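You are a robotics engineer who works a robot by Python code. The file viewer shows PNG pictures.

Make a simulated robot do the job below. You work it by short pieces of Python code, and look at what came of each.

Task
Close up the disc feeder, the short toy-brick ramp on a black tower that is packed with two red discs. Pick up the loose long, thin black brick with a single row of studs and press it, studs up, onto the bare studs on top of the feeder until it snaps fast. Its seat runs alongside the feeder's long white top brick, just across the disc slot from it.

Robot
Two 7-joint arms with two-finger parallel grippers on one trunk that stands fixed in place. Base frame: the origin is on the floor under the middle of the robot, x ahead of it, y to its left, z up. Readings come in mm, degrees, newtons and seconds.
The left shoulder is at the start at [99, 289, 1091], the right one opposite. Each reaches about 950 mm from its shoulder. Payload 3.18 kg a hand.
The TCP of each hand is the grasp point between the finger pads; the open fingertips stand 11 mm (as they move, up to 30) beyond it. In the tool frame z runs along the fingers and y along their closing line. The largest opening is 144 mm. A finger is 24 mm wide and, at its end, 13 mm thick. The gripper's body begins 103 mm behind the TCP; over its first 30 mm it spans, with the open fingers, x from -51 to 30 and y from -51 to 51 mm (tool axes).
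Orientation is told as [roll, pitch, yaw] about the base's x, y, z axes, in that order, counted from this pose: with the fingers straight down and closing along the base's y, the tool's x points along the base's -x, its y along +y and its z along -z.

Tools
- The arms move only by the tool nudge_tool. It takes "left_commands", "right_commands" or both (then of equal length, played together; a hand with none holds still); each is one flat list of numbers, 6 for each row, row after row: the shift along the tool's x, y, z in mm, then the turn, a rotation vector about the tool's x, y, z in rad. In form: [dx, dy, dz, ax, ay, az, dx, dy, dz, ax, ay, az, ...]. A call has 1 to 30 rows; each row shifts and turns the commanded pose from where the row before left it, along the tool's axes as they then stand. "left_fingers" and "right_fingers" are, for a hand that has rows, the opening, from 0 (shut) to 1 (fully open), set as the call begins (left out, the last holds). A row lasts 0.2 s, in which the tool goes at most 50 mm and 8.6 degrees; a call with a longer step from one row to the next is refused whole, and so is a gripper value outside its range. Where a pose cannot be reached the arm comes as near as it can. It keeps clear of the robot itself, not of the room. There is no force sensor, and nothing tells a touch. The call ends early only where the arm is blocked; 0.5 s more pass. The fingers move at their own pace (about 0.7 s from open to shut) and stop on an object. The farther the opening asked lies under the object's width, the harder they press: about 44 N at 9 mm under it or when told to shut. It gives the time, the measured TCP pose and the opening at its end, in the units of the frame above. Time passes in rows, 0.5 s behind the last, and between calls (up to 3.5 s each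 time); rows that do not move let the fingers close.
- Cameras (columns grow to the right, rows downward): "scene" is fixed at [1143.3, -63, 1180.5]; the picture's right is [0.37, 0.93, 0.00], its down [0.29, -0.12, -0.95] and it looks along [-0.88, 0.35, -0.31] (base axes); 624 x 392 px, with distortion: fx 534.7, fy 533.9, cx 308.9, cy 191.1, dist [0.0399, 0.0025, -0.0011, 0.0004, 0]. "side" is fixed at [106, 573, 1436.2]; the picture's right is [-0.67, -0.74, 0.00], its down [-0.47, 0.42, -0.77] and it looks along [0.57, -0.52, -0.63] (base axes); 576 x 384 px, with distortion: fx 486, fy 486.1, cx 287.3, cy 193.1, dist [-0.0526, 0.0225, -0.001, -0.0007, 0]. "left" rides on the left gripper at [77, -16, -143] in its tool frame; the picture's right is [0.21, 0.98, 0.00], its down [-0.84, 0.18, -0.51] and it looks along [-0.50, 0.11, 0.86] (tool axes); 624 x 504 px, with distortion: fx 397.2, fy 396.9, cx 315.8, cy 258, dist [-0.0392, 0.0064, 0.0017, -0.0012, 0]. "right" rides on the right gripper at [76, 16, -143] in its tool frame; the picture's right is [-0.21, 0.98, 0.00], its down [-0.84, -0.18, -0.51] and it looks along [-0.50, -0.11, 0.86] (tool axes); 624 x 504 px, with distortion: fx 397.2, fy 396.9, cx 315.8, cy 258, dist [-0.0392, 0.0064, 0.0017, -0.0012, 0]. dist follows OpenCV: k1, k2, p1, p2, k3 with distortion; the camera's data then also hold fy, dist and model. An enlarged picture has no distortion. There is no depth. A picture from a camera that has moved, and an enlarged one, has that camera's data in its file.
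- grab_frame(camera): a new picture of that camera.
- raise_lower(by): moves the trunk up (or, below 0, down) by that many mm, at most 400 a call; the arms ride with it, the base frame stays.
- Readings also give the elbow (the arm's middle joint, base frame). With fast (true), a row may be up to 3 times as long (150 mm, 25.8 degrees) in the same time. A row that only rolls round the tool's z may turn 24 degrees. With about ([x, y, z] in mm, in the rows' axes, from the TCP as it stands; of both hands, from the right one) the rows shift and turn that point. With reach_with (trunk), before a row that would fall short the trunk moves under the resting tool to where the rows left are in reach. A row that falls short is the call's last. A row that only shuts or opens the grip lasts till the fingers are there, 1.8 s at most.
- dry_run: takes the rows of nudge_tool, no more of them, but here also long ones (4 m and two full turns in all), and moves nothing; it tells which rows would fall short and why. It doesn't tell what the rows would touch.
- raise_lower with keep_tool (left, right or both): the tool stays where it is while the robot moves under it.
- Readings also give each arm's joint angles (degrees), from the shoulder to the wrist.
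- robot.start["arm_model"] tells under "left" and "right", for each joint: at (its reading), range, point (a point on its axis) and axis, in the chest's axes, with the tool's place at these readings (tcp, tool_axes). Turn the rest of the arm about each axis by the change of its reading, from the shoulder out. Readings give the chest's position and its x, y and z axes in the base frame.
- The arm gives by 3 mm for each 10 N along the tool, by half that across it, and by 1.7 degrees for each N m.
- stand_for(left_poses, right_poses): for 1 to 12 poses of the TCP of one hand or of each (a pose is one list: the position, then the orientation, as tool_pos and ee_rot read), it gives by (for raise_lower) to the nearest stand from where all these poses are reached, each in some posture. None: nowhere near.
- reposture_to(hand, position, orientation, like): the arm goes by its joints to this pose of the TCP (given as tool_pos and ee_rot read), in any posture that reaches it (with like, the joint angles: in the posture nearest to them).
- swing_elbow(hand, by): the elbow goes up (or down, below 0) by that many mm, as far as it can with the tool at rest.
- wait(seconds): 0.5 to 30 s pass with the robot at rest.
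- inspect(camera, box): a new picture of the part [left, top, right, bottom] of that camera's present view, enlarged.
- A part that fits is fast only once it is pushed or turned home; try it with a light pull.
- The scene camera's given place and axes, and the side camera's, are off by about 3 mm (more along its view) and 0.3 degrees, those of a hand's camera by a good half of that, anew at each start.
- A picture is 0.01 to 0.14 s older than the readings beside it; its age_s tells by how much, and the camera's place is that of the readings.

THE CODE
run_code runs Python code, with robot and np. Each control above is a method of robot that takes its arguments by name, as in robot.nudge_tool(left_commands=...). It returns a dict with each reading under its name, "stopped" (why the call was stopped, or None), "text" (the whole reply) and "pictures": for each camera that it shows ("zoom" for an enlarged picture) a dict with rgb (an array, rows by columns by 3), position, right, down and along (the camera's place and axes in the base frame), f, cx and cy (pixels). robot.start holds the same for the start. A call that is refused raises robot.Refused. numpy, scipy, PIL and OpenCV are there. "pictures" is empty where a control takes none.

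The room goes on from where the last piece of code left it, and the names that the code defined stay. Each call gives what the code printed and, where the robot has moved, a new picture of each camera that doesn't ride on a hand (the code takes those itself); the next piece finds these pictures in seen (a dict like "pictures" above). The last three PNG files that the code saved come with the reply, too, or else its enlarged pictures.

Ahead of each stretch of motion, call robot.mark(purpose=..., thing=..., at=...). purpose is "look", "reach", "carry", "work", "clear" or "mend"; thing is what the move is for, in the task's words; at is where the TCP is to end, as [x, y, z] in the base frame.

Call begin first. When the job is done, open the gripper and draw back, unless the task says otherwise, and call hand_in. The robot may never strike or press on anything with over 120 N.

Request:
begin()

```text
The code runs in /workdir/runs/start0.
time_s: 0.0
left_tool_pos: [544.0, 454.4, 1027.5]
left_ee_rot: [-0.1, 0.0, 0.1]
left_opening: 144.1
left_joint angles: [123.2, 65.3, -85.6, 97.4, 158.0, -143.4, 91.1]
left_elbow: [268.4, 604.9, 1152.7]
right_tool_pos: [493.2, -35.5, 1052.1]
right_ee_rot: [0.0, 0.0, 0.0]
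right_opening: 143.7
right_joint angles: [133.7, 16.3, -92.1, 96.2, -98.3, 114.0, -137.4]
right_elbow: [407.2, -359.6, 1270.2]
trunk travel left (down, up): [-175.0, 194.0]
chest position: [79.1, -0.1, 1096.3]
chest axes: [[0.9713, 0.0004, -0.2378], [-0.0004, 1.0, 0.0], [0.2378, 0.0001, 0.9713]]
at 0 s; pictures: scene, side
```

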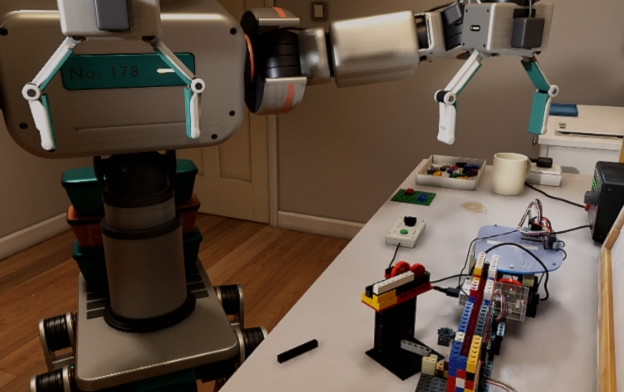

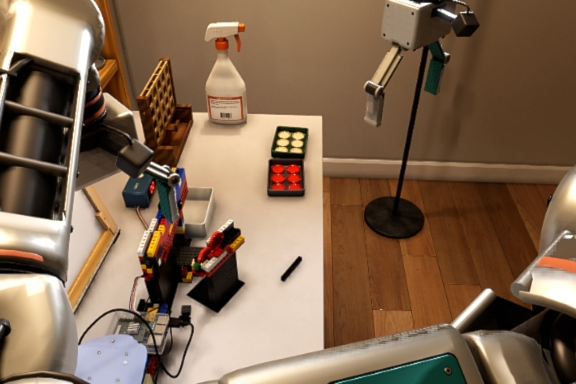

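```python
import numpy as np, cv2
from PIL import Image
print(robot.start.keys())
for k,v in robot.start['pictures'].items():
    print(k,{a:b for a,b in v.items() if a!='rgb'})
print(robot.start['arm_model'])
z1=robot.inspect(camera='scene',box=[345,245,449,349])
z2=robot.inspect(camera='side',box=[175,205,271,301])
z3=robot.inspect(camera='scene',box=[250,310,354,392])
for n,z in (('z1',z1),('z2',z2),('z3',z3)):
    p=z['pictures']['zoom']; print({a:b for a,b in p.items() if a!='rgb'}, p['rgb'].shape)
    Image.fromarray(p['rgb']).save(n+'.png')
```

```text
dict_keys(['stopped', 'text', 'time_s', 'left_tool_pos', 'left_ee_rot', 'left_opening', 'left_joint angles', 'left_elbow', 'right_tool_pos', 'right_ee_rot', 'right_opening', 'right_joint angles', 'right_elbow', 'trunk travel left (down, up)', 'chest position', 'chest axes', 'pictures', 'arm_model'])
scene {'position': array([1143.3,  -63. , 1180.5]), 'right': array([0.3687, 0.9296, 0.    ]), 'down': array([ 0.2904, -0.1152, -0.95  ]), 'along': array([-0.883 ,  0.3502, -0.3124]), 'f': 534.7, 'cx': 308.9, 'cy': 191.1, 'fy': 533.9, 'dist': array([ 0.0399,  0.0025, -0.0011,  0.0004,  0.    ]), 'model': 'radial', 'age_s': 0.087}
right {'position': array([ 418.2,  -18.2, 1194.6]), 'right': array([0.2069, 0.9783, 0.0016]), 'down': array([ 0.8428, -0.1791,  0.5075]), 'along': array([ 0.4968, -0.1037, -0.8617]), 'f': 397.2, 'cx': 315.8, 'cy': 258.0, 'fy': 396.9, 'dist': array([-0.0392,  0.0064,  0.0017, -0.0012,  0.    ]), 'model': 'radial', 'age_s': 0.095}
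left {'position': array([ 465.9,  437.8, 1168.9]), 'right': array([-2.110e-01,  9.775e-01,  3.000e-04]), 'down': array([0.8415, 0.1815, 0.5089]), 'along': array([ 0.4973,  0.1077, -0.8608]), 'f': 397.2, 'cx': 315.8, 'cy': 258.0, 'fy': 396.9, 'dist': array([-0.0392,  0.0064,  0.0017, -0.0012,  0.    ]), 'model': 'radial', 'age_s': 0.083}
side {'position': array([ 106. ,  573. , 1436.2]), 'right': array([-0.6689, -0.7434,  0.    ]), 'down': array([-0.4719,  0.4247, -0.7726]), 'along': array([ 0.5743, -0.5168, -0.6349]), 'f': 486.0, 'cx': 287.3, 'cy': 193.1, 'fy': 486.1, 'dist': array([-0.0526,  0.0225, -0.001 , -0.0007,  0.    ]), 'model': 'radial', 'age_s': 0.095}
{'left': {'at': [123.2, 65.27, -85.62, 97.37, 158.0, -143.42, 91.13], 'range': [[-66.0, 170.0], [-23.0, 147.0], [-147.0, 147.0], [2.0, 144.0], [-164.0, 164.0], [-164.0, 164.0], [-172.0, 172.0]], 'point': [[20.0, 215.6, 0.0], [20.0, 288.6, 0.0], [58.2, 387.8, 25.0], [169.8, 606.2, 100.9], [255.1, 575.6, 166.8], [407.1, 454.5, 286.9], [420.2, 454.5, 233.5]], 'axis': [[0.0, -1.0, 0.0], [-0.5475, 0.0, 0.8368], [-0.3501, -0.9083, -0.2291], [0.604, -0.0319, -0.7964], [-0.6652, 0.5302, -0.5257], [-0.96, 0.0161, 0.2795], [-0.2383, 0.0003, 0.9712]], 'slides': [False, False, False, False, False, False, False], 'tcp': [466.9, 454.4, 43.1], 'tool_axes': [[-0.9712, -0.0013, -0.2382], [-0.0012, 1.0, -0.0006], [0.2383, -0.0003, -0.9712]]}, 'right': {'at': [133.74, 16.27, -92.14, 96.21, -98.27, 114.02, -137.42], 'range': [[-66.0, 170.0], [-23.0, 147.0], [-147.0, 147.0], [2.0, 144.0], [-164.0, 164.0], [-164.0, 164.0], [-172.0, 172.0]], 'point': [[20.0, -215.6, 0.0], [20.0, -288.6, 0.0], [95.8, -319.2, 72.5], [279.6, -360.6, 246.8], [318.2, -260.3, 278.1], [352.9, -35.4, 299.5], [365.9, -35.4, 246.1]], 'axis': [[0.0, -1.0, 0.0],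 [0.6914, 0.0, -0.7225], [0.6935, -0.2802, 0.6637], [-0.6834, 0.0358, 0.7292], [0.1517, 0.984, 0.0939], [-0.451, 0.6374, -0.6247], [0.237, 0.0002, -0.9715]], 'slides': [False, False, False, False, False, False, False], 'tcp': [412.4, -35.4, 55.7], 'tool_axes': [[-0.9715, -0.0004, -0.237], [-0.0004, 1.0, 0.0001], [0.237, 0.0002, -0.9715]]}}
{'position': array([1143.3,  -63. , 1180.5]), 'right': array([0.3687, 0.9296, 0.    ]), 'down': array([ 0.2904, -0.1152, -0.95  ]), 'along': array([-0.883 ,  0.3502, -0.3124]), 'f': 1999.7, 'cx': -16.5, 'cy': -201.5, 'age_s': 0.087} (388, 624, 3)
{'position': array([ 106. ,  573. , 1436.2]), 'right': array([-0.6689, -0.7434,  0.    ]), 'down': array([-0.4719,  0.4247, -0.7726]), 'along': array([ 0.5743, -0.5168, -0.6349]), 'f': 1932.3, 'cx': 544.5, 'cy': -47.4, 'age_s': 0.095} (384, 576, 3)
{'position': array([1143.3,  -63. , 1180.5]), 'right': array([0.3687, 0.9296, 0.    ]), 'down': array([ 0.2904, -0.1152, -0.95  ]), 'along': array([-0.883 ,  0.3502, -0.3124]), 'f': 2549.6, 'cx': 344.7, 'cy': -566.9, 'age_s': 0.087} (388, 624, 3)
at 0 s; pictures: z1.png, z2.png, z3.png
```

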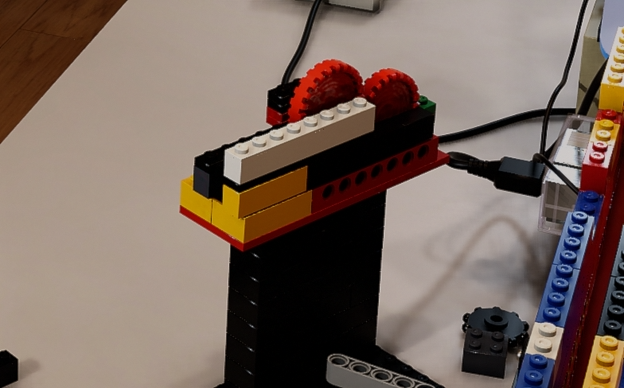

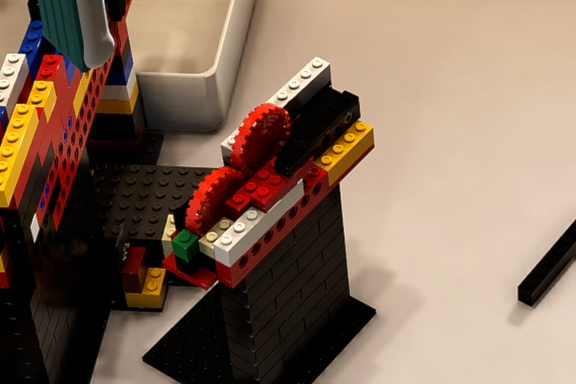

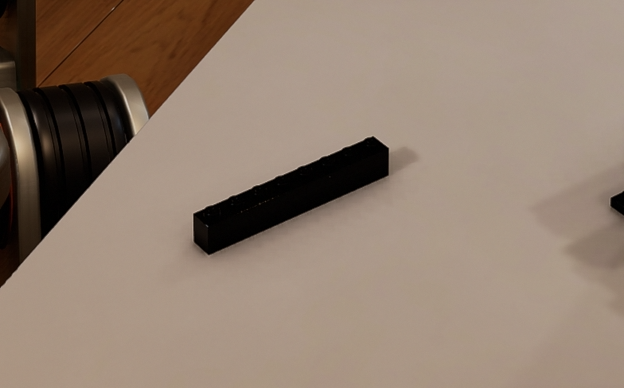

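```python
def zoom(cam,box):
    return robot.inspect(camera=cam,box=box)['pictures']['zoom']
def show(p,name,g=0.5,s=2):
    im=p['rgb'] if isinstance(p,dict) else p
    im=(255*(im/255.)**g).astype(np.uint8)
    if s!=1: im=cv2.resize(im,None,fx=s,fy=s,interpolation=cv2.INTER_CUBIC)
    Image.fromarray(im).save(name)
S1=zoom('scene',[345,252,449,317]); D1=zoom('side',[170,214,266,278]); D2=zoom('side',[244,237,340,301])
for p in (S1,D1,D2): print({a:b for a,b in p.items() if a!='rgb'}, p['rgb'].shape)
show(S1,'a.png');show(D1,'b.png');show(D2,'c.png')
```

```text
{'position': array([1143.3,  -63. , 1180.5]), 'right': array([0.3687, 0.9296, 0.    ]), 'down': array([ 0.2904, -0.1152, -0.95  ]), 'along': array([-0.883 ,  0.3502, -0.3124]), 'f': 3189.4, 'cx': -211.8, 'cy': -362.8, 'age_s': 0.087} (388, 624, 3)
{'position': array([ 106. ,  573. , 1436.2]), 'right': array([-0.6689, -0.7434,  0.    ]), 'down': array([-0.4719,  0.4247, -0.7726]), 'along': array([ 0.5743, -0.5168, -0.6349]), 'f': 2898.4, 'cx': 702.7, 'cy': -124.7, 'age_s': 0.095} (384, 576, 3)
{'position': array([ 106. ,  573. , 1436.2]), 'right': array([-0.6689, -0.7434,  0.    ]), 'down': array([-0.4719,  0.4247, -0.7726]), 'along': array([ 0.5743, -0.5168, -0.6349]), 'f': 2898.4, 'cx': 259.6, 'cy': -262.0, 'age_s': 0.095} (384, 576, 3)
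at 0 s; pictures: a.png, b.png, c.png
```

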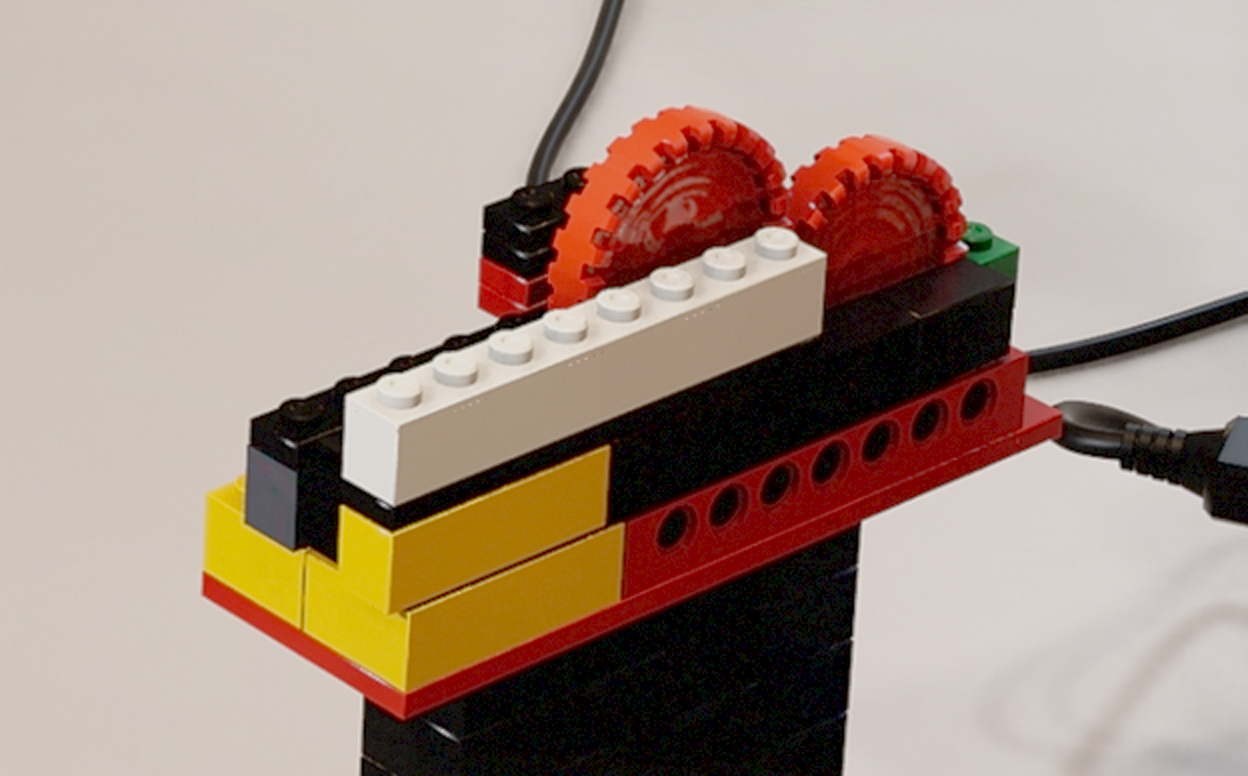

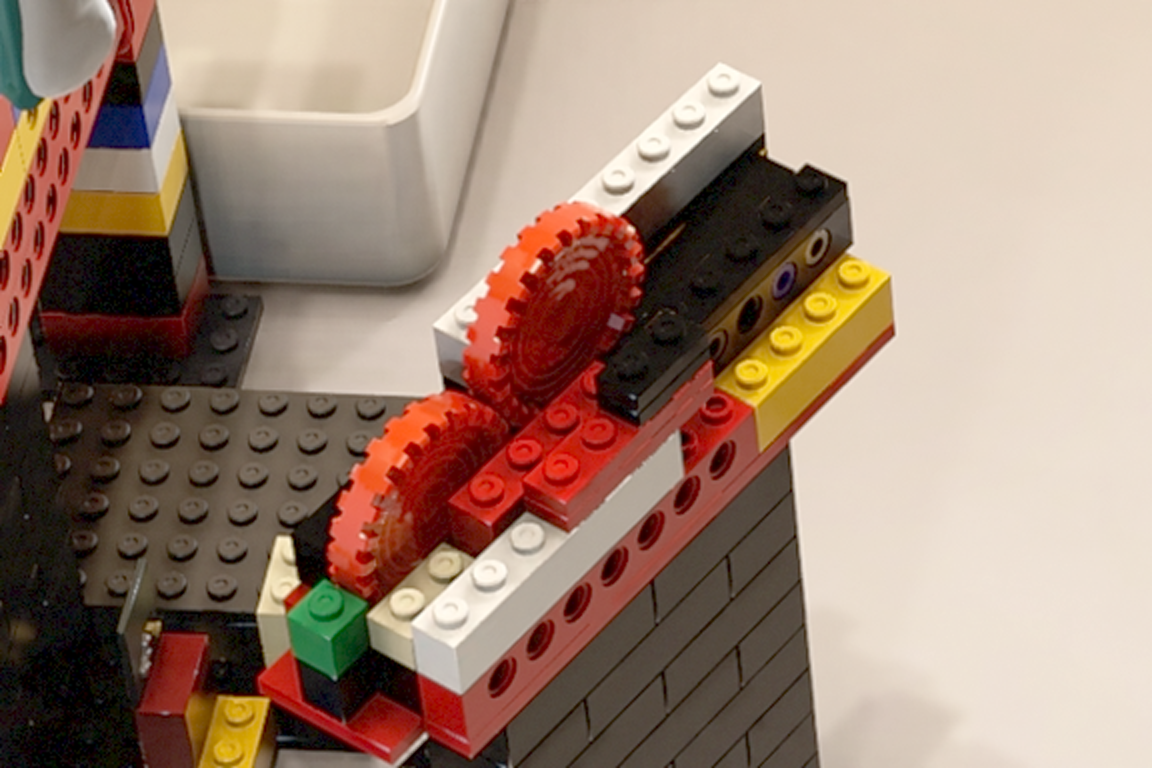

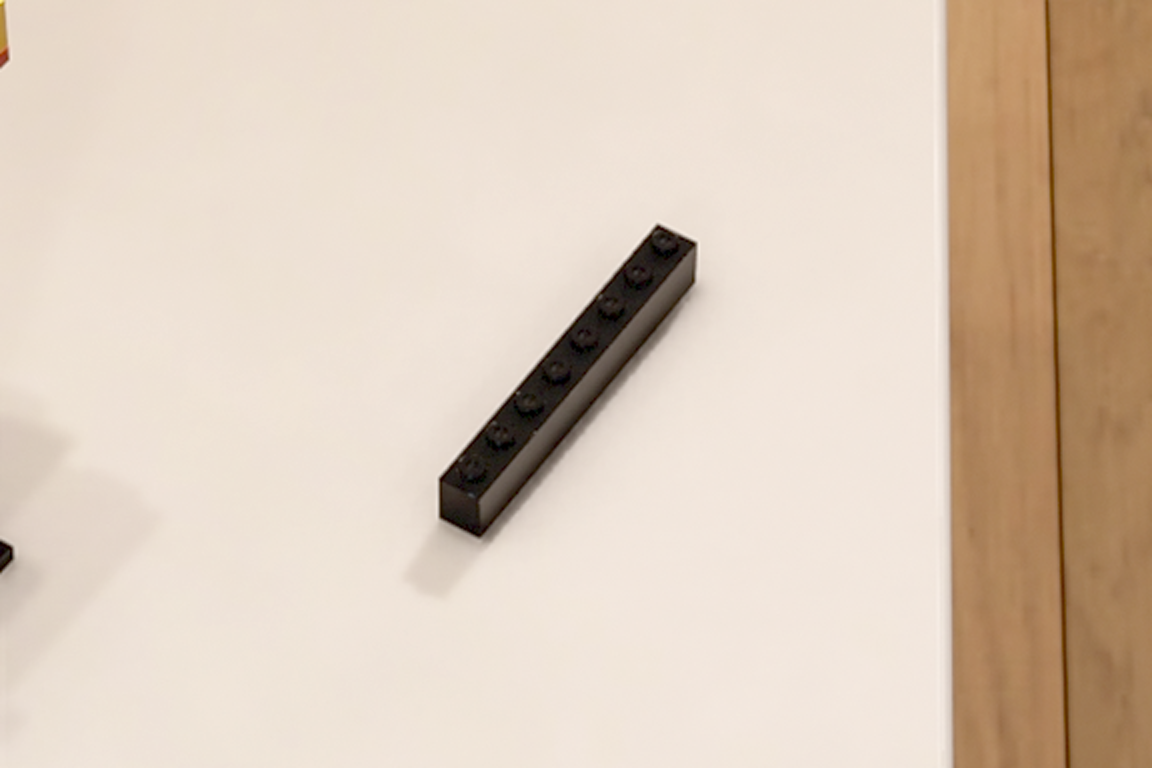

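```python
R0=robot.grab_frame(camera='right')['pictures']['right']; L0=robot.grab_frame(camera='left')['pictures']['left']
show(R0,'a.png',0.7,2);show(L0,'b.png',0.7,2)
show(robot.start['pictures']['scene'],'c.png',0.7,2)
```

```text
at 0 s; pictures: a.png, b.png, c.png
```

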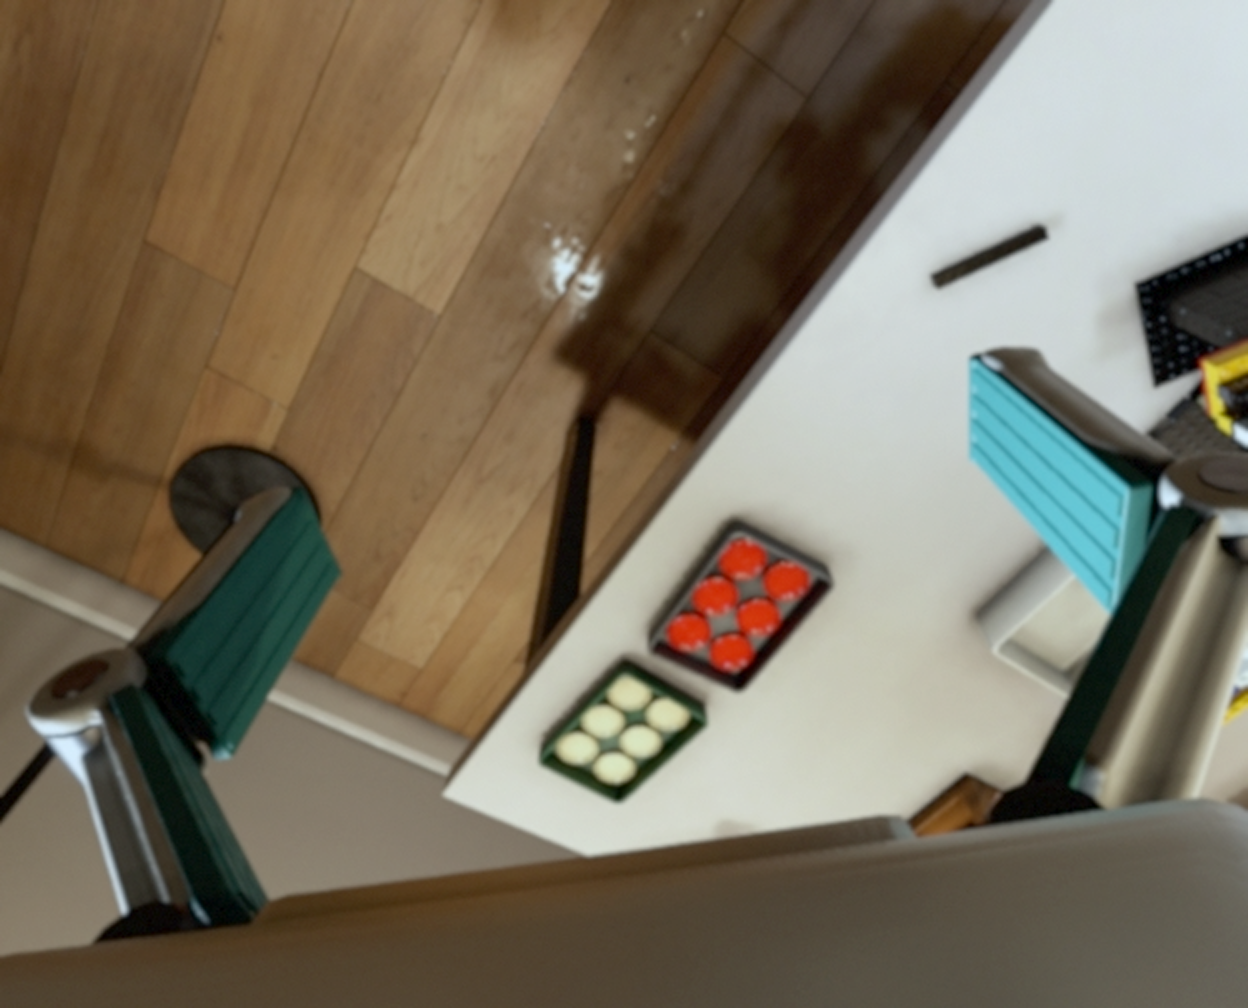

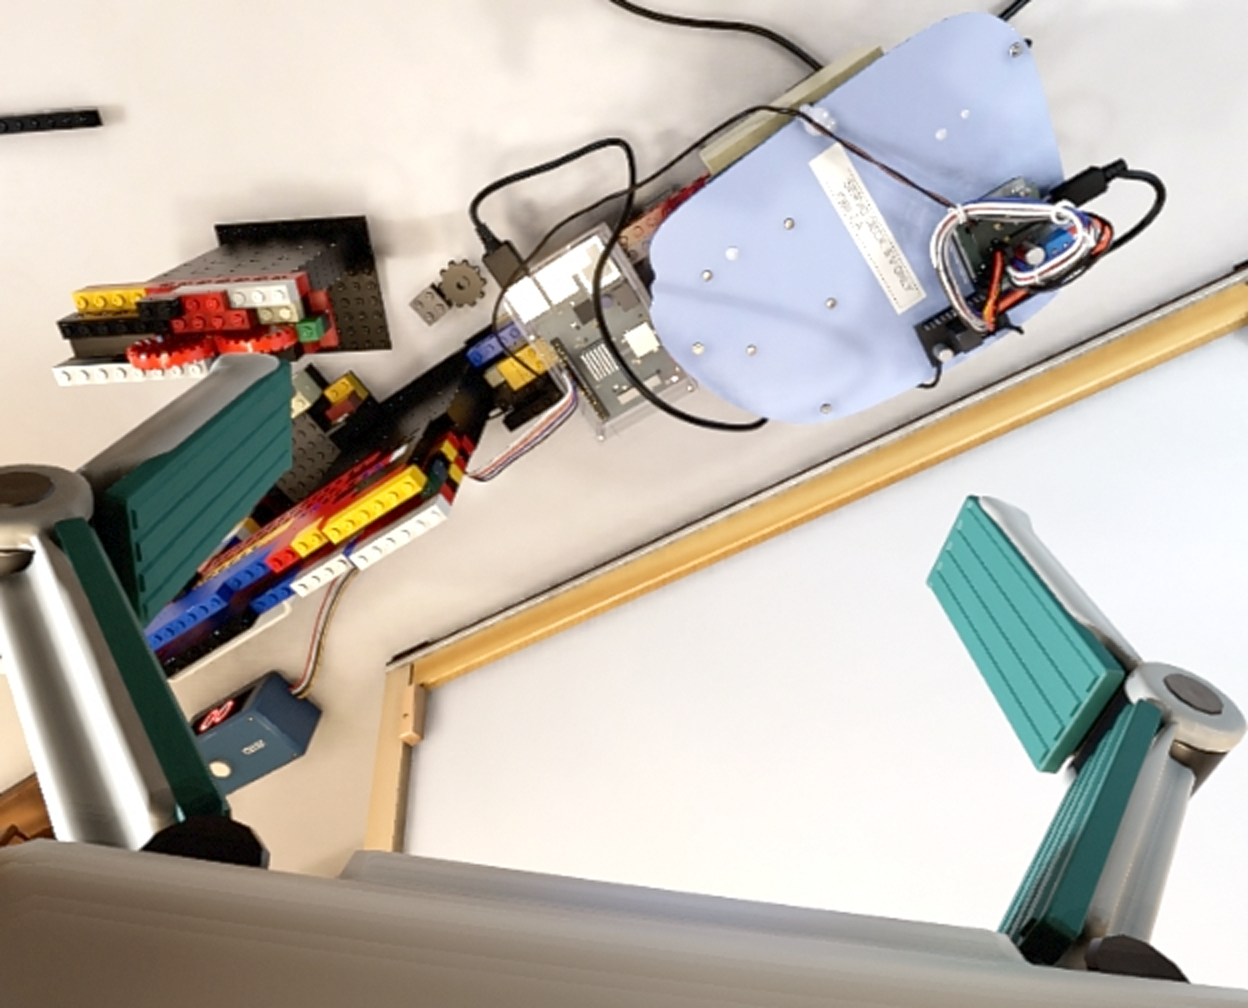

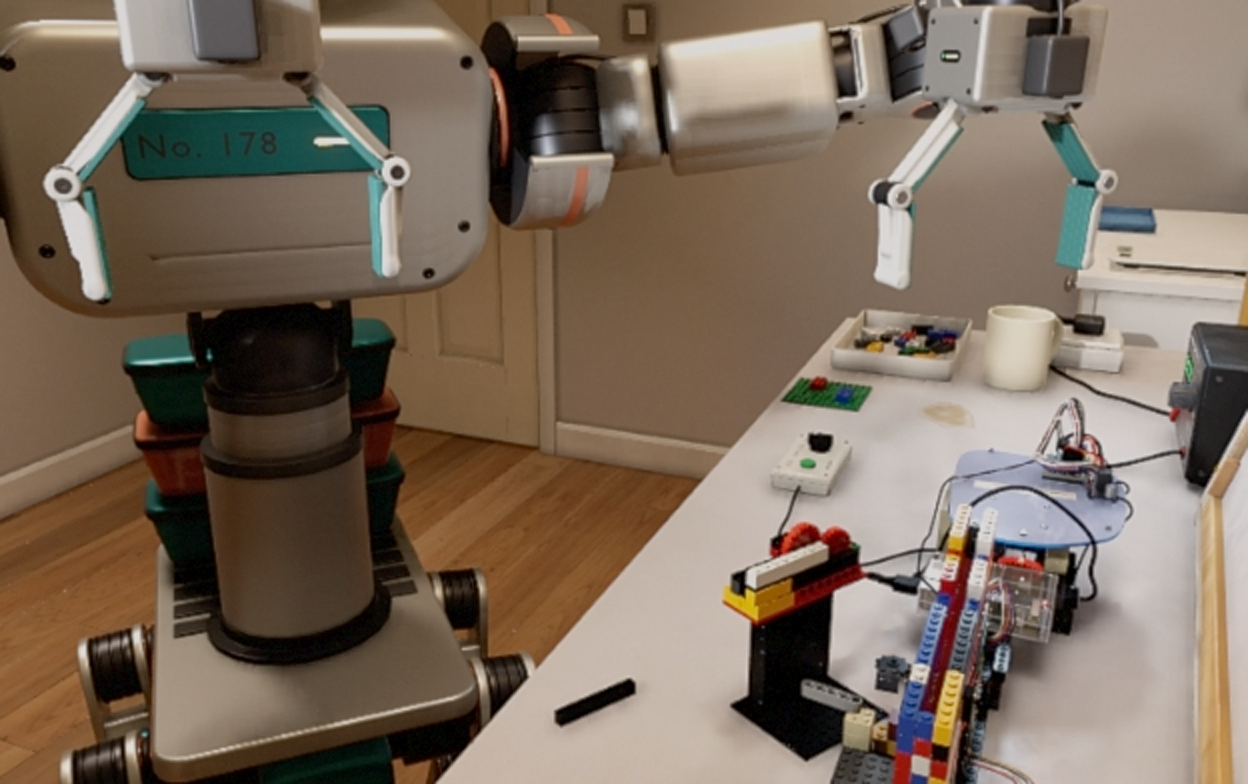

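```python
L1=zoom('left',[20,115,124,199]); L2=zoom('left',[85,115,189,199]); R1=zoom('right',[445,88,549,172]); L3=zoom('left',[0,20,104,104])
show(L1,'a.png',0.5,2);show(L2,'b.png',0.5,2);show(R1,'c.png',0.5,2)
for p in (L1,L2,R1,L3): print({a:b for a,b in p.items() if a!='rgb'}, p['rgb'].shape)
```

```text
{'position': array([ 465.9,  437.8, 1168.9]), 'right': array([-2.110e-01,  9.775e-01,  3.000e-04]), 'down': array([0.8415, 0.1815, 0.5089]), 'along': array([ 0.4973,  0.1077, -0.8608]), 'f': 2265.2, 'cx': 1727.1, 'cy': 841.5, 'age_s': 0.083} (503, 624, 3)
{'position': array([ 465.9,  437.8, 1168.9]), 'right': array([-2.110e-01,  9.775e-01,  3.000e-04]), 'down': array([0.8415, 0.1815, 0.5089]), 'along': array([ 0.4973,  0.1077, -0.8608]), 'f': 2307.3, 'cx': 1363.4, 'cy': 848.0, 'age_s': 0.083} (503, 624, 3)
{'position': array([ 418.2,  -18.2, 1194.6]), 'right': array([0.2069, 0.9783, 0.0016]), 'down': array([ 0.8428, -0.1791,  0.5075]), 'along': array([ 0.4968, -0.1037, -0.8617]), 'f': 2280.3, 'cx': -747.9, 'cy': 1001.6, 'age_s': 0.095} (503, 624, 3)
{'position': array([ 465.9,  437.8, 1168.9]), 'right': array([-2.110e-01,  9.775e-01,  3.000e-04]), 'down': array([0.8415, 0.1815, 0.5089]), 'along': array([ 0.4973,  0.1077, -0.8608]), 'f': 2209.2, 'cx': 1818.6, 'cy': 1376.3, 'age_s': 0.083} (503, 624, 3)
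at 0 s; pictures: a.png, b.png, c.png
```

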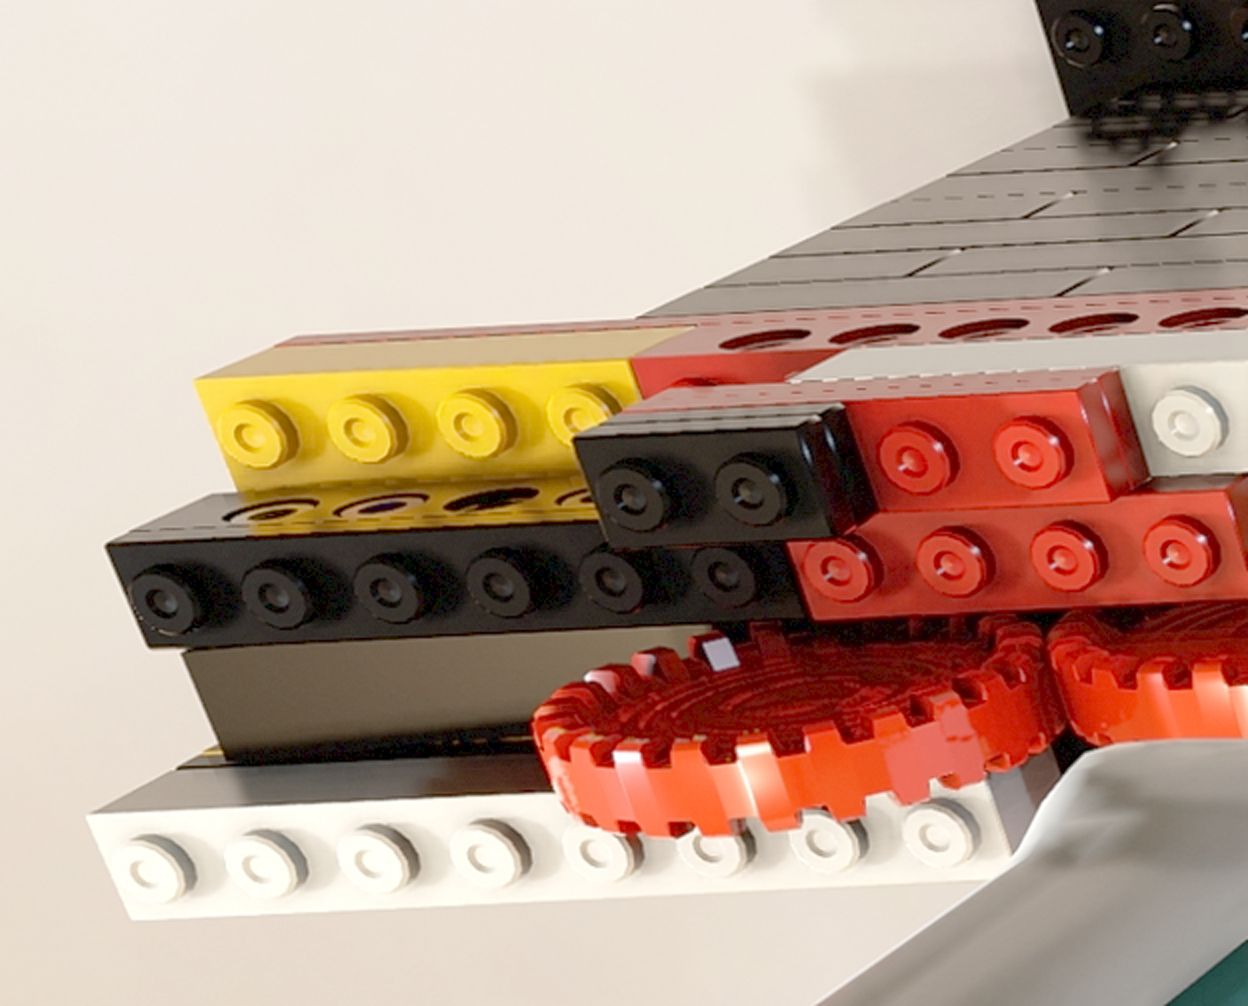

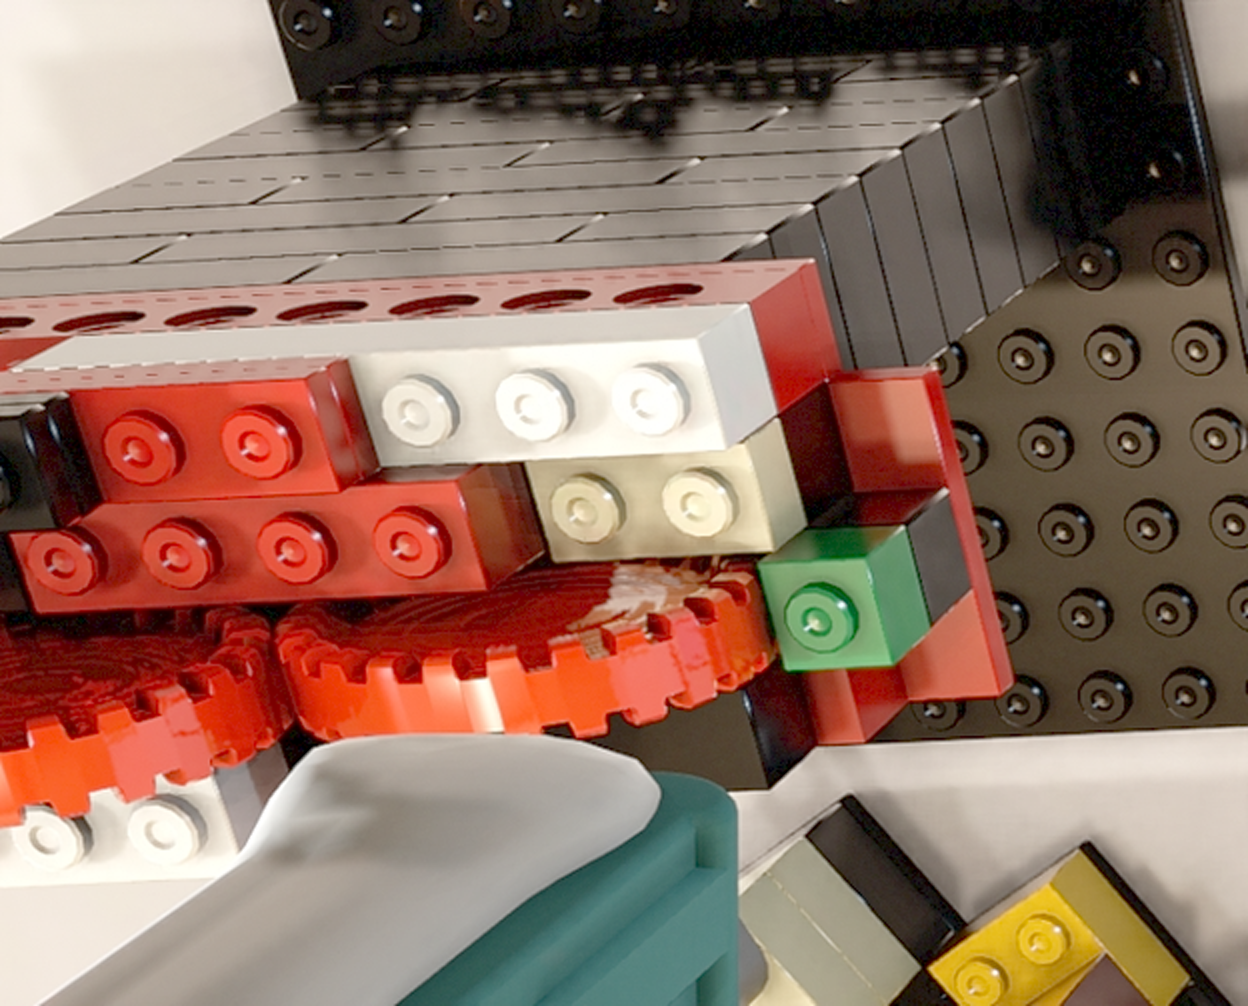

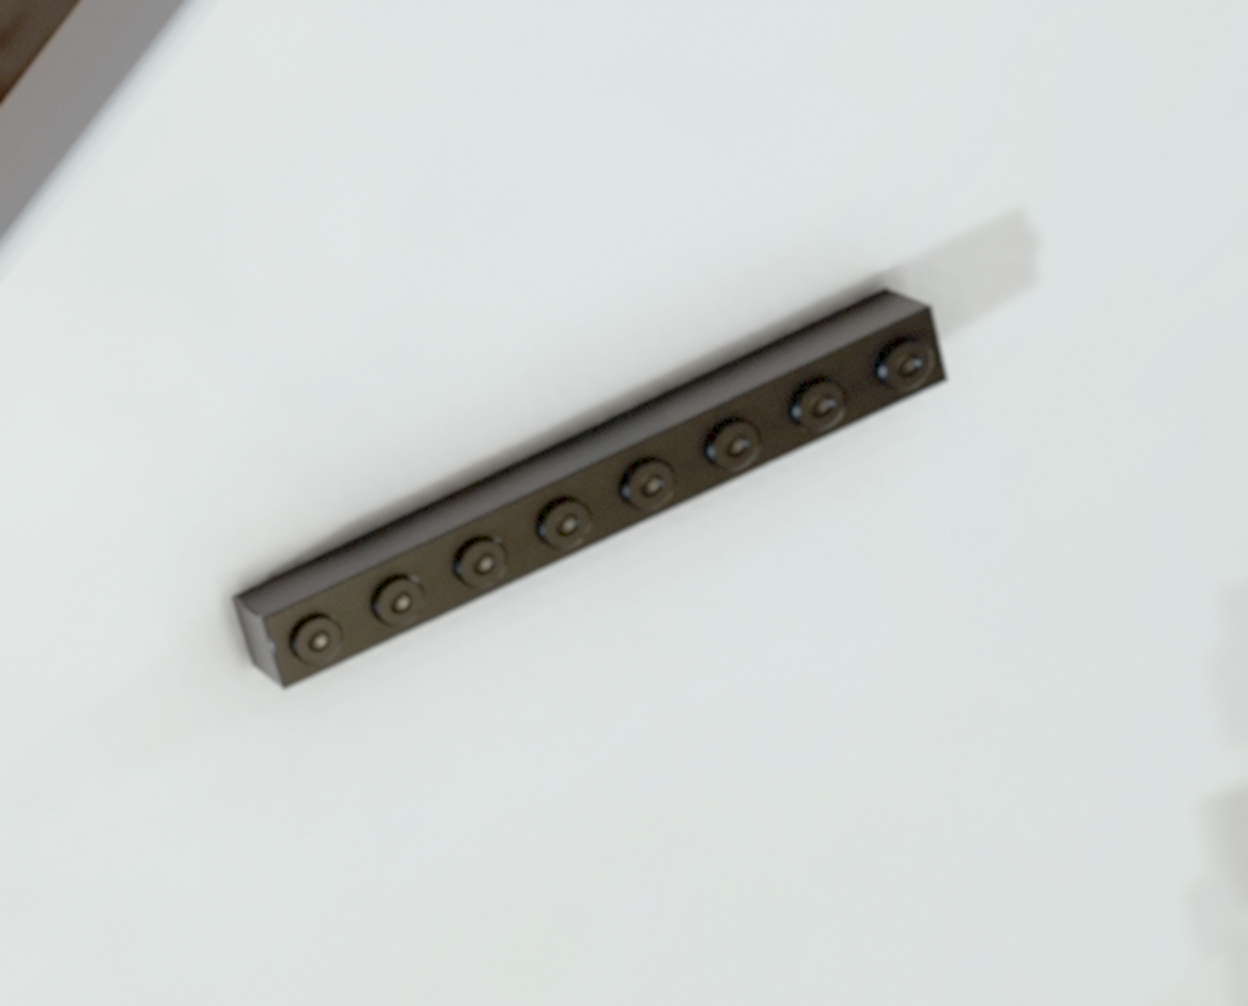

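```python
from scipy.spatial.transform import Rotation as Rot
from scipy.optimize import least_squares
np.set_printoptions(precision=2,suppress=True,linewidth=160)
def ray(p,uv,s=2):
    u=(uv[0]+.5)/s-.5; v=(uv[1]+.5)/s-.5
    d=p['along']+p['right']*(u-p['cx'])/p['f']+p['down']*(v-p['cy'])/p.get('fy',p['f'])
    return np.array(p['position'],float),d/np.linalg.norm(d)
def proj(p,X,s=2):
    X=np.atleast_2d(X)-p['position']
    z=X@p['along']; u=p['f']*(X@p['right'])/z+p['cx']; v=p.get('fy',p['f'])*(X@p['down'])/z+p['cy']
    return np.stack([(u+.5)*s-.5,(v+.5)*s-.5],1)
def tri(*obs):
    A=np.zeros((3,3));b=np.zeros(3);rs=[ray(p,uv) for p,uv in obs]
    for o,d in rs:
        M=np.eye(3)-np.outer(d,d);A+=M;b+=M@o
    X=np.linalg.solve(A,b)
    return X,np.array([np.linalg.norm(np.cross(X-o,d)) for o,d in rs])
wS=[(399,385),(456,364),(511,343),(566,322),(619,300),(671,279),(724,260),(776,239)]
wD=[(723,81),(689,112),(653,145),(618,178)]
wL=[(153,872),(259,865),(372,859),(484,855),(598,853),(711,848),(823,841),(936,835)]
for i in range(8):
    o=[(S1,wS[i]),(L1,wL[i])]+([(D1,wD[i])] if i<4 else [])
    print('w',i,*tri(*o))
bL=[(163,603),(275,596),(388,590),(500,585),(612,580),(724,575),(837,570),(950,564),(1063,560),(1177,554)]
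bD={0:(811,177),1:(776,211),2:(741,245),3:(706,281),7:(561,415),8:(524,451),9:(486,487)}
for i in bD:
    o=[(L1,bL[i]),(D1,bD[i])]+([(S1,(299,406))] if i==0 else [])
    print('b',i,*tri(*o))
print('blk plate',tri((L1,(632,497)),(D1,(667,326))),tri((L1,(745,491)),(D1,(629,364))))
print('red plate',tri((L1,(910,460)),(D1,(598,430))),tri((L1,(1026,454)),(D1,(561,467))))
print('green',tri((L2,(815,621)),(D1,(326,600)),(S1,(977,231))))
lR=[(319,641),(401,603),(484,565),(568,526),(652,487),(737,447),(822,407),(908,366)]
lD=[(665,238),(638,271),(611,304),(584,337),(556,369),(528,401),(500,433),(472,466)]
for i in range(8): print('l',i,*tri((R1,lR[i]),(D2,lD[i])))
S2=zoom('scene',[245,318,349,383]); show(S2,'a.png',0.4); show(L3,'b.png',0.5)
```

```text
w 0 [627.37 233.95 866.71] [1.15 2.49 2.94]
w 1 [625.33 241.54 866.74] [1.01 2.52 2.95]
w 2 [623.24 249.33 866.65] [1.09 2.51 3.  ]
w 3 [621.19 257.05 866.62] [1.07 2.43 2.91]
w 4 [617.3  265.05 865.16] [0.28 0.28]
w 5 [615.19 272.77 865.15] [0.37 0.37]
w 6 [613.11 280.5  865.  ] [0.28 0.28]
w 7 [610.96 288.31 865.05] [0.28 0.28]
b 0 [611.44 231.08 856.97] [2.59 2.98 1.12]
b 1 [601.33 247.   869.6 ] [1.25 1.25]
b 2 [599.17 254.68 869.71] [1.13 1.13]
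b 3 [597.39 261.99 869.1 ] [0.91 0.91]
b 7 [588.78 292.53 870.56] [0.79 0.79]
b 8 [587.03 299.83 870.16] [0.7 0.7]
b 9 [584.91 307.44 870.34] [0.65 0.65]
blk plate (array([585.04, 276.84, 879.41]), array([1.01, 1.01])) (array([583.11, 284.29, 879.13]), array([0.61, 0.61]))
red plate (array([581.22, 291.57, 872.87]), array([0.74, 0.74])) (array([579.29, 298.98, 872.57]), array([0.66, 0.66]))
green (array([594.16, 326.74, 851.9 ]), array([2.45, 2.9 , 1.17]))
l 0 [561.92 129.57 755.57] [1.85 1.85]
l 1 [559.97 137.33 755.15] [1.78 1.78]
l 2 [557.99 145.08 754.84] [1.68 1.68]
l 3 [555.93 152.83 754.66] [1.6 1.6]
l 4 [553.95 160.52 754.59] [1.63 1.63]
l 5 [551.9  168.2  754.64] [1.67 1.67]
l 6 [549.86 175.8  754.71] [1.72 1.72]
l 7 [547.75 183.43 754.73] [1.74 1.74]
at 0 s; pictures: a.png, b.png
```

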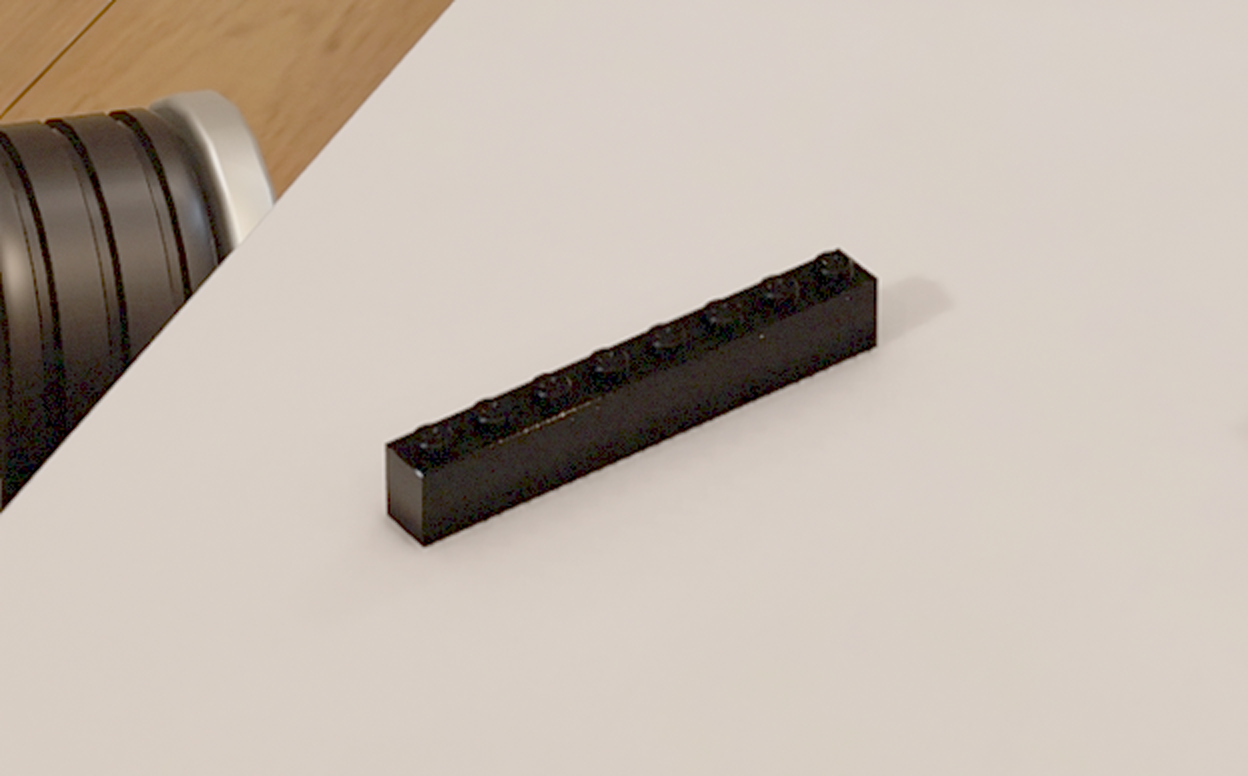

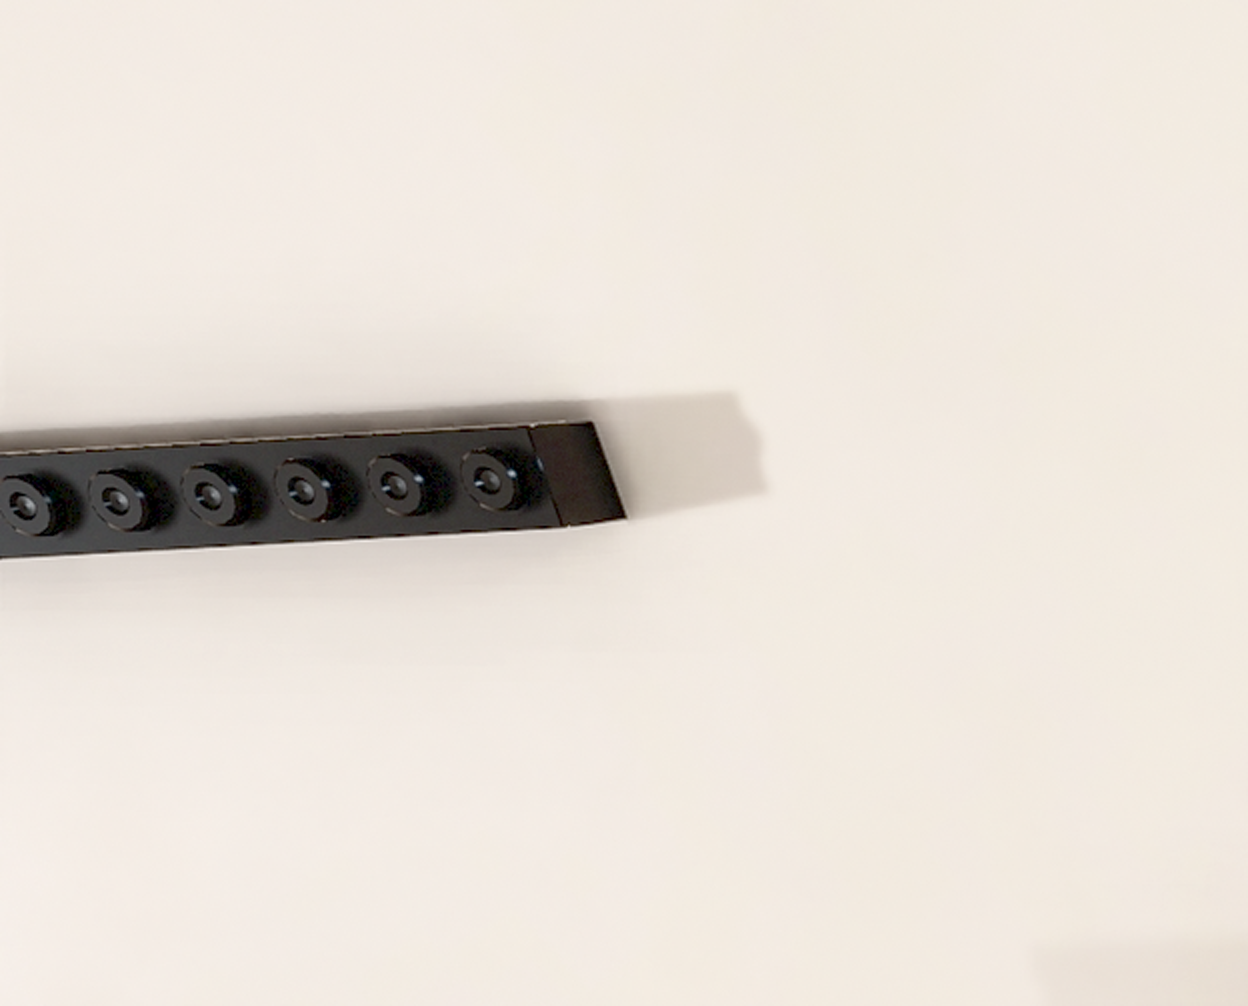

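```python
def corr(p,c):
    R=Rot.from_rotvec(np.radians(c[3:])).as_matrix()
    A=np.stack([p['right'],p['down'],p['along']],1)
    q=dict(p); q['position']=p['position']+A@c[:3]; B=A@R
    q['right'],q['down'],q['along']=B.T
    return q
def Rz(a): return Rot.from_euler('z',a,degrees=True).as_matrix()
def place(x,P): return np.atleast_2d(P)@Rz(x[3]).T+x[:3]
sh=1.7
obsF=[] # cam, pic, model pt, uv
for i in range(8):
    obsF+= [('scene',S1,('w',8*i,0,sh),wS[i]),('left',L1,('w',8*i,0,sh),wL[i])]
    if i<4: obsF.append(('side',D1,('w',8*i,0,sh),wD[i]))
for P,uv in [((-3.9,3.9,0),(345,396)),((-3.9,-3.9,0),(399,421)),((-3.9,-3.9,-9.6),(396,507)),((-3.9,3.9,-9.6),(342,481)),((59.9,-3.9,0),(826,252)),((59.9,-3.9,-9.6),(822,334))]:
    obsF.append(('scene',S1,('w',)+P,uv))
for P,uv in [((-3.9,3.9,0),(87,815)),((-3.9,-3.9,0),(132,920))]: obsF.append(('left',L1,('w',)+P,uv))
for P,uv in [((-3.9,-3.9,0),(720,62)),((-3.9,3.9,0),(761,82)),((59.9,-3.9,0),(433,325))]: obsF.append(('side',D1,('w',)+P,uv))
for i in range(10): obsF.append(('left',L1,('s',8*i,0,sh),bL[i]))
for i in bD: obsF.append(('side',D1,('s',8*i,0,sh),bD[i]))
obsF+=[('scene',S1,('s',0,0,sh),(299,406)),('scene',S1,('s',-3.9,3.9,0),(249,418)),('scene',S1,('s',-3.9,3.9,-12.8),(246,524)),('scene',S1,('s',-3.9,-3.9,-12.8),(295,549)),
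 ('left',L1,('s',-3.9,3.9,0),(105,545)),('left',L1,('s',-3.9,-3.9,0),(148,648)),('side',D1,('s',-3.9,3.9,0),(847,183)),
 ('left',L1,('p',0,0,sh),(632,497)),('left',L1,('p',8,0,sh),(745,491)),('side',D1,('p',0,0,sh),(667,326)),('side',D1,('p',8,0,sh),(629,364)),('left',L1,('p',-3.9,3.9,0),(574,438)),('scene',S1,('p',-3.9,3.9,0),(483,208)),
 ('left',L1,('r',0,0,sh),(910,460)),('left',L1,('r',8,0,sh),(1026,454)),('side',D1,('r',0,0,sh),(598,430)),('side',D1,('r',8,0,sh),(561,467)),
 ('left',L2,('g',0,0,sh),(815,621)),('side',D1,('g',0,0,sh),(326,600)),('scene',S1,('g',0,0,sh),(977,231))]
for i,(a,b) in enumerate(zip([(253,436),(363,430),(472,424)],[(853,270),(820,304),(786,338)])):
    obsF+=[('left',L1,('y',8*i,0,sh),a),('side',D1,('y',8*i,0,sh),b)]
obsB=[]
lL=[None,None,(22,505),(115,500),(208,495),(301,490),(394,485),(487,480)]
for i in range(8):
    obsB+=[('right',R1,(8*i-28,0,9.6+sh),lR[i]),('side',D2,(8*i-28,0,9.6+sh),lD[i])]
    if lL[i]: obsB.append(('left',L3,(8*i-28,0,9.6+sh),lL[i]))
a=31.9;b=3.9
obsB+=[('scene',S2,(-a,b,9.6),(386,445)),('scene',S2,(-a,b,0),(387,517)),('scene',S2,(-a,-b,0),(425,547)),('scene',S2,(a,-b,0),(877,347)),('scene',S2,(a,-b,9.6),(878,278)),('scene',S2,(a,b,9.6),(838,249)),
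 ('side',D2,(-a,-b,9.6),(658,224)),('side',D2,(-a,b,9.6),(697,243)),('side',D2,(-a,b,0),(696,283)),('side',D2,(a,b,0),(481,537)),('side',D2,(a,-b,0),(439,518)),('side',D2,(a,-b,9.6),(439,479)),
 ('right',R1,(-a,b,0),(233,598)),('right',R1,(-a,-b,9.6),(285,688)),('right',R1,(a,-b,9.6),(947,379)),('right',R1,(a,b,9.6),(931,307)),('right',R1,(a,b,0),(886,289)),
 ('left',L3,(a,b,0),(592,421)),('left',L3,(a,-b,0),(627,518)),('left',L3,(a,-b,9.6),(558,527))]
cams=['scene','side','left','right']; sig={'scene':[3,3,5,.3,.3,.3],'side':[3,3,5,.3,.3,.3],'left':[1.7,1.7,2.5,.18,.18,.18],'right':[1.7,1.7,2.5,.18,.18,.18]}
grp=['w','p','r','g','y']; g0=np.array([[0,-16,9.6],[32,8,9.6],[48,8,3.2],[96,-8,-3.2],[0,8,-12.8]],float)
def unpack(x): return x[:4],x[4:8],{c:x[8+6*i:14+6*i] for i,c in enumerate(cams)},{g:x[32+3*i:35+3*i] for i,g in enumerate(grp)}
def res(x):
    F,B,C,G=unpack(x); G['s']=np.zeros(3); r=[]
    for c,p,P,uv in obsF: r+=list((proj(corr(p,C[c]),place(F,G[P[0]]+np.array(P[1:])))[0]-uv)/1.5)
    for c,p,P,uv in obsB: r+=list((proj(corr(p,C[c]),place(B,P))[0]-uv)/1.5)
    for c in cams: r+=list(C[c]/sig[c])
    return np.array(r)
x0=np.r_[611,231,855,105,555,156,744,105,np.zeros(24),g0.ravel()]
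s=least_squares(res,x0,loss='soft_l1'); F,B,C,G=unpack(s.x)
print(F,B);print(C);print(G);print(np.sqrt(np.mean(s.fun**2)),np.abs(s.fun).max())
print(np.sqrt(np.diag(np.linalg.inv(s.jac.T@s.jac)))[:8])
Fa=zoom('right',[470,160,600,310]); show(Fa,'a.png',0.7)
Fb=zoom('side',[345,60,441,130]); show(Fb,'b.png',0.7)
Fc=zoom('scene',[140,80,250,150]); show(Fc,'c.png',0.7)
```

```text
[609.53 233.1  852.14 104.88] [553.44 156.47 735.96 105.  ]
{'scene': array([ 0.75, -0.93, -1.44, -0.15,  0.04, -0.06]), 'side': array([ 0.63, -0.31, -2.74, -0.42,  0.09, -0.14]), 'left': array([0.51, 0.73, 1.87, 0.19, 0.07, 0.05]), 'right': array([-1.15, -0.65,  0.03,  0.1 , -0.12, -0.08])}
{'w': array([ -1.59, -16.21,   9.99]), 'p': array([41.38,  7.94,  9.17]), 'r': array([57.35,  8.06,  2.9 ]), 'g': array([96.55, -8.08, -5.05]), 'y': array([  1.55,   8.09, -13.13])}
0.9155823431656145 3.4750218753894537
[1.68 1.38 1.76 0.13 1.81 1.47 1.93 0.14]
at 0 s; pictures: a.png, b.png, c.png
```

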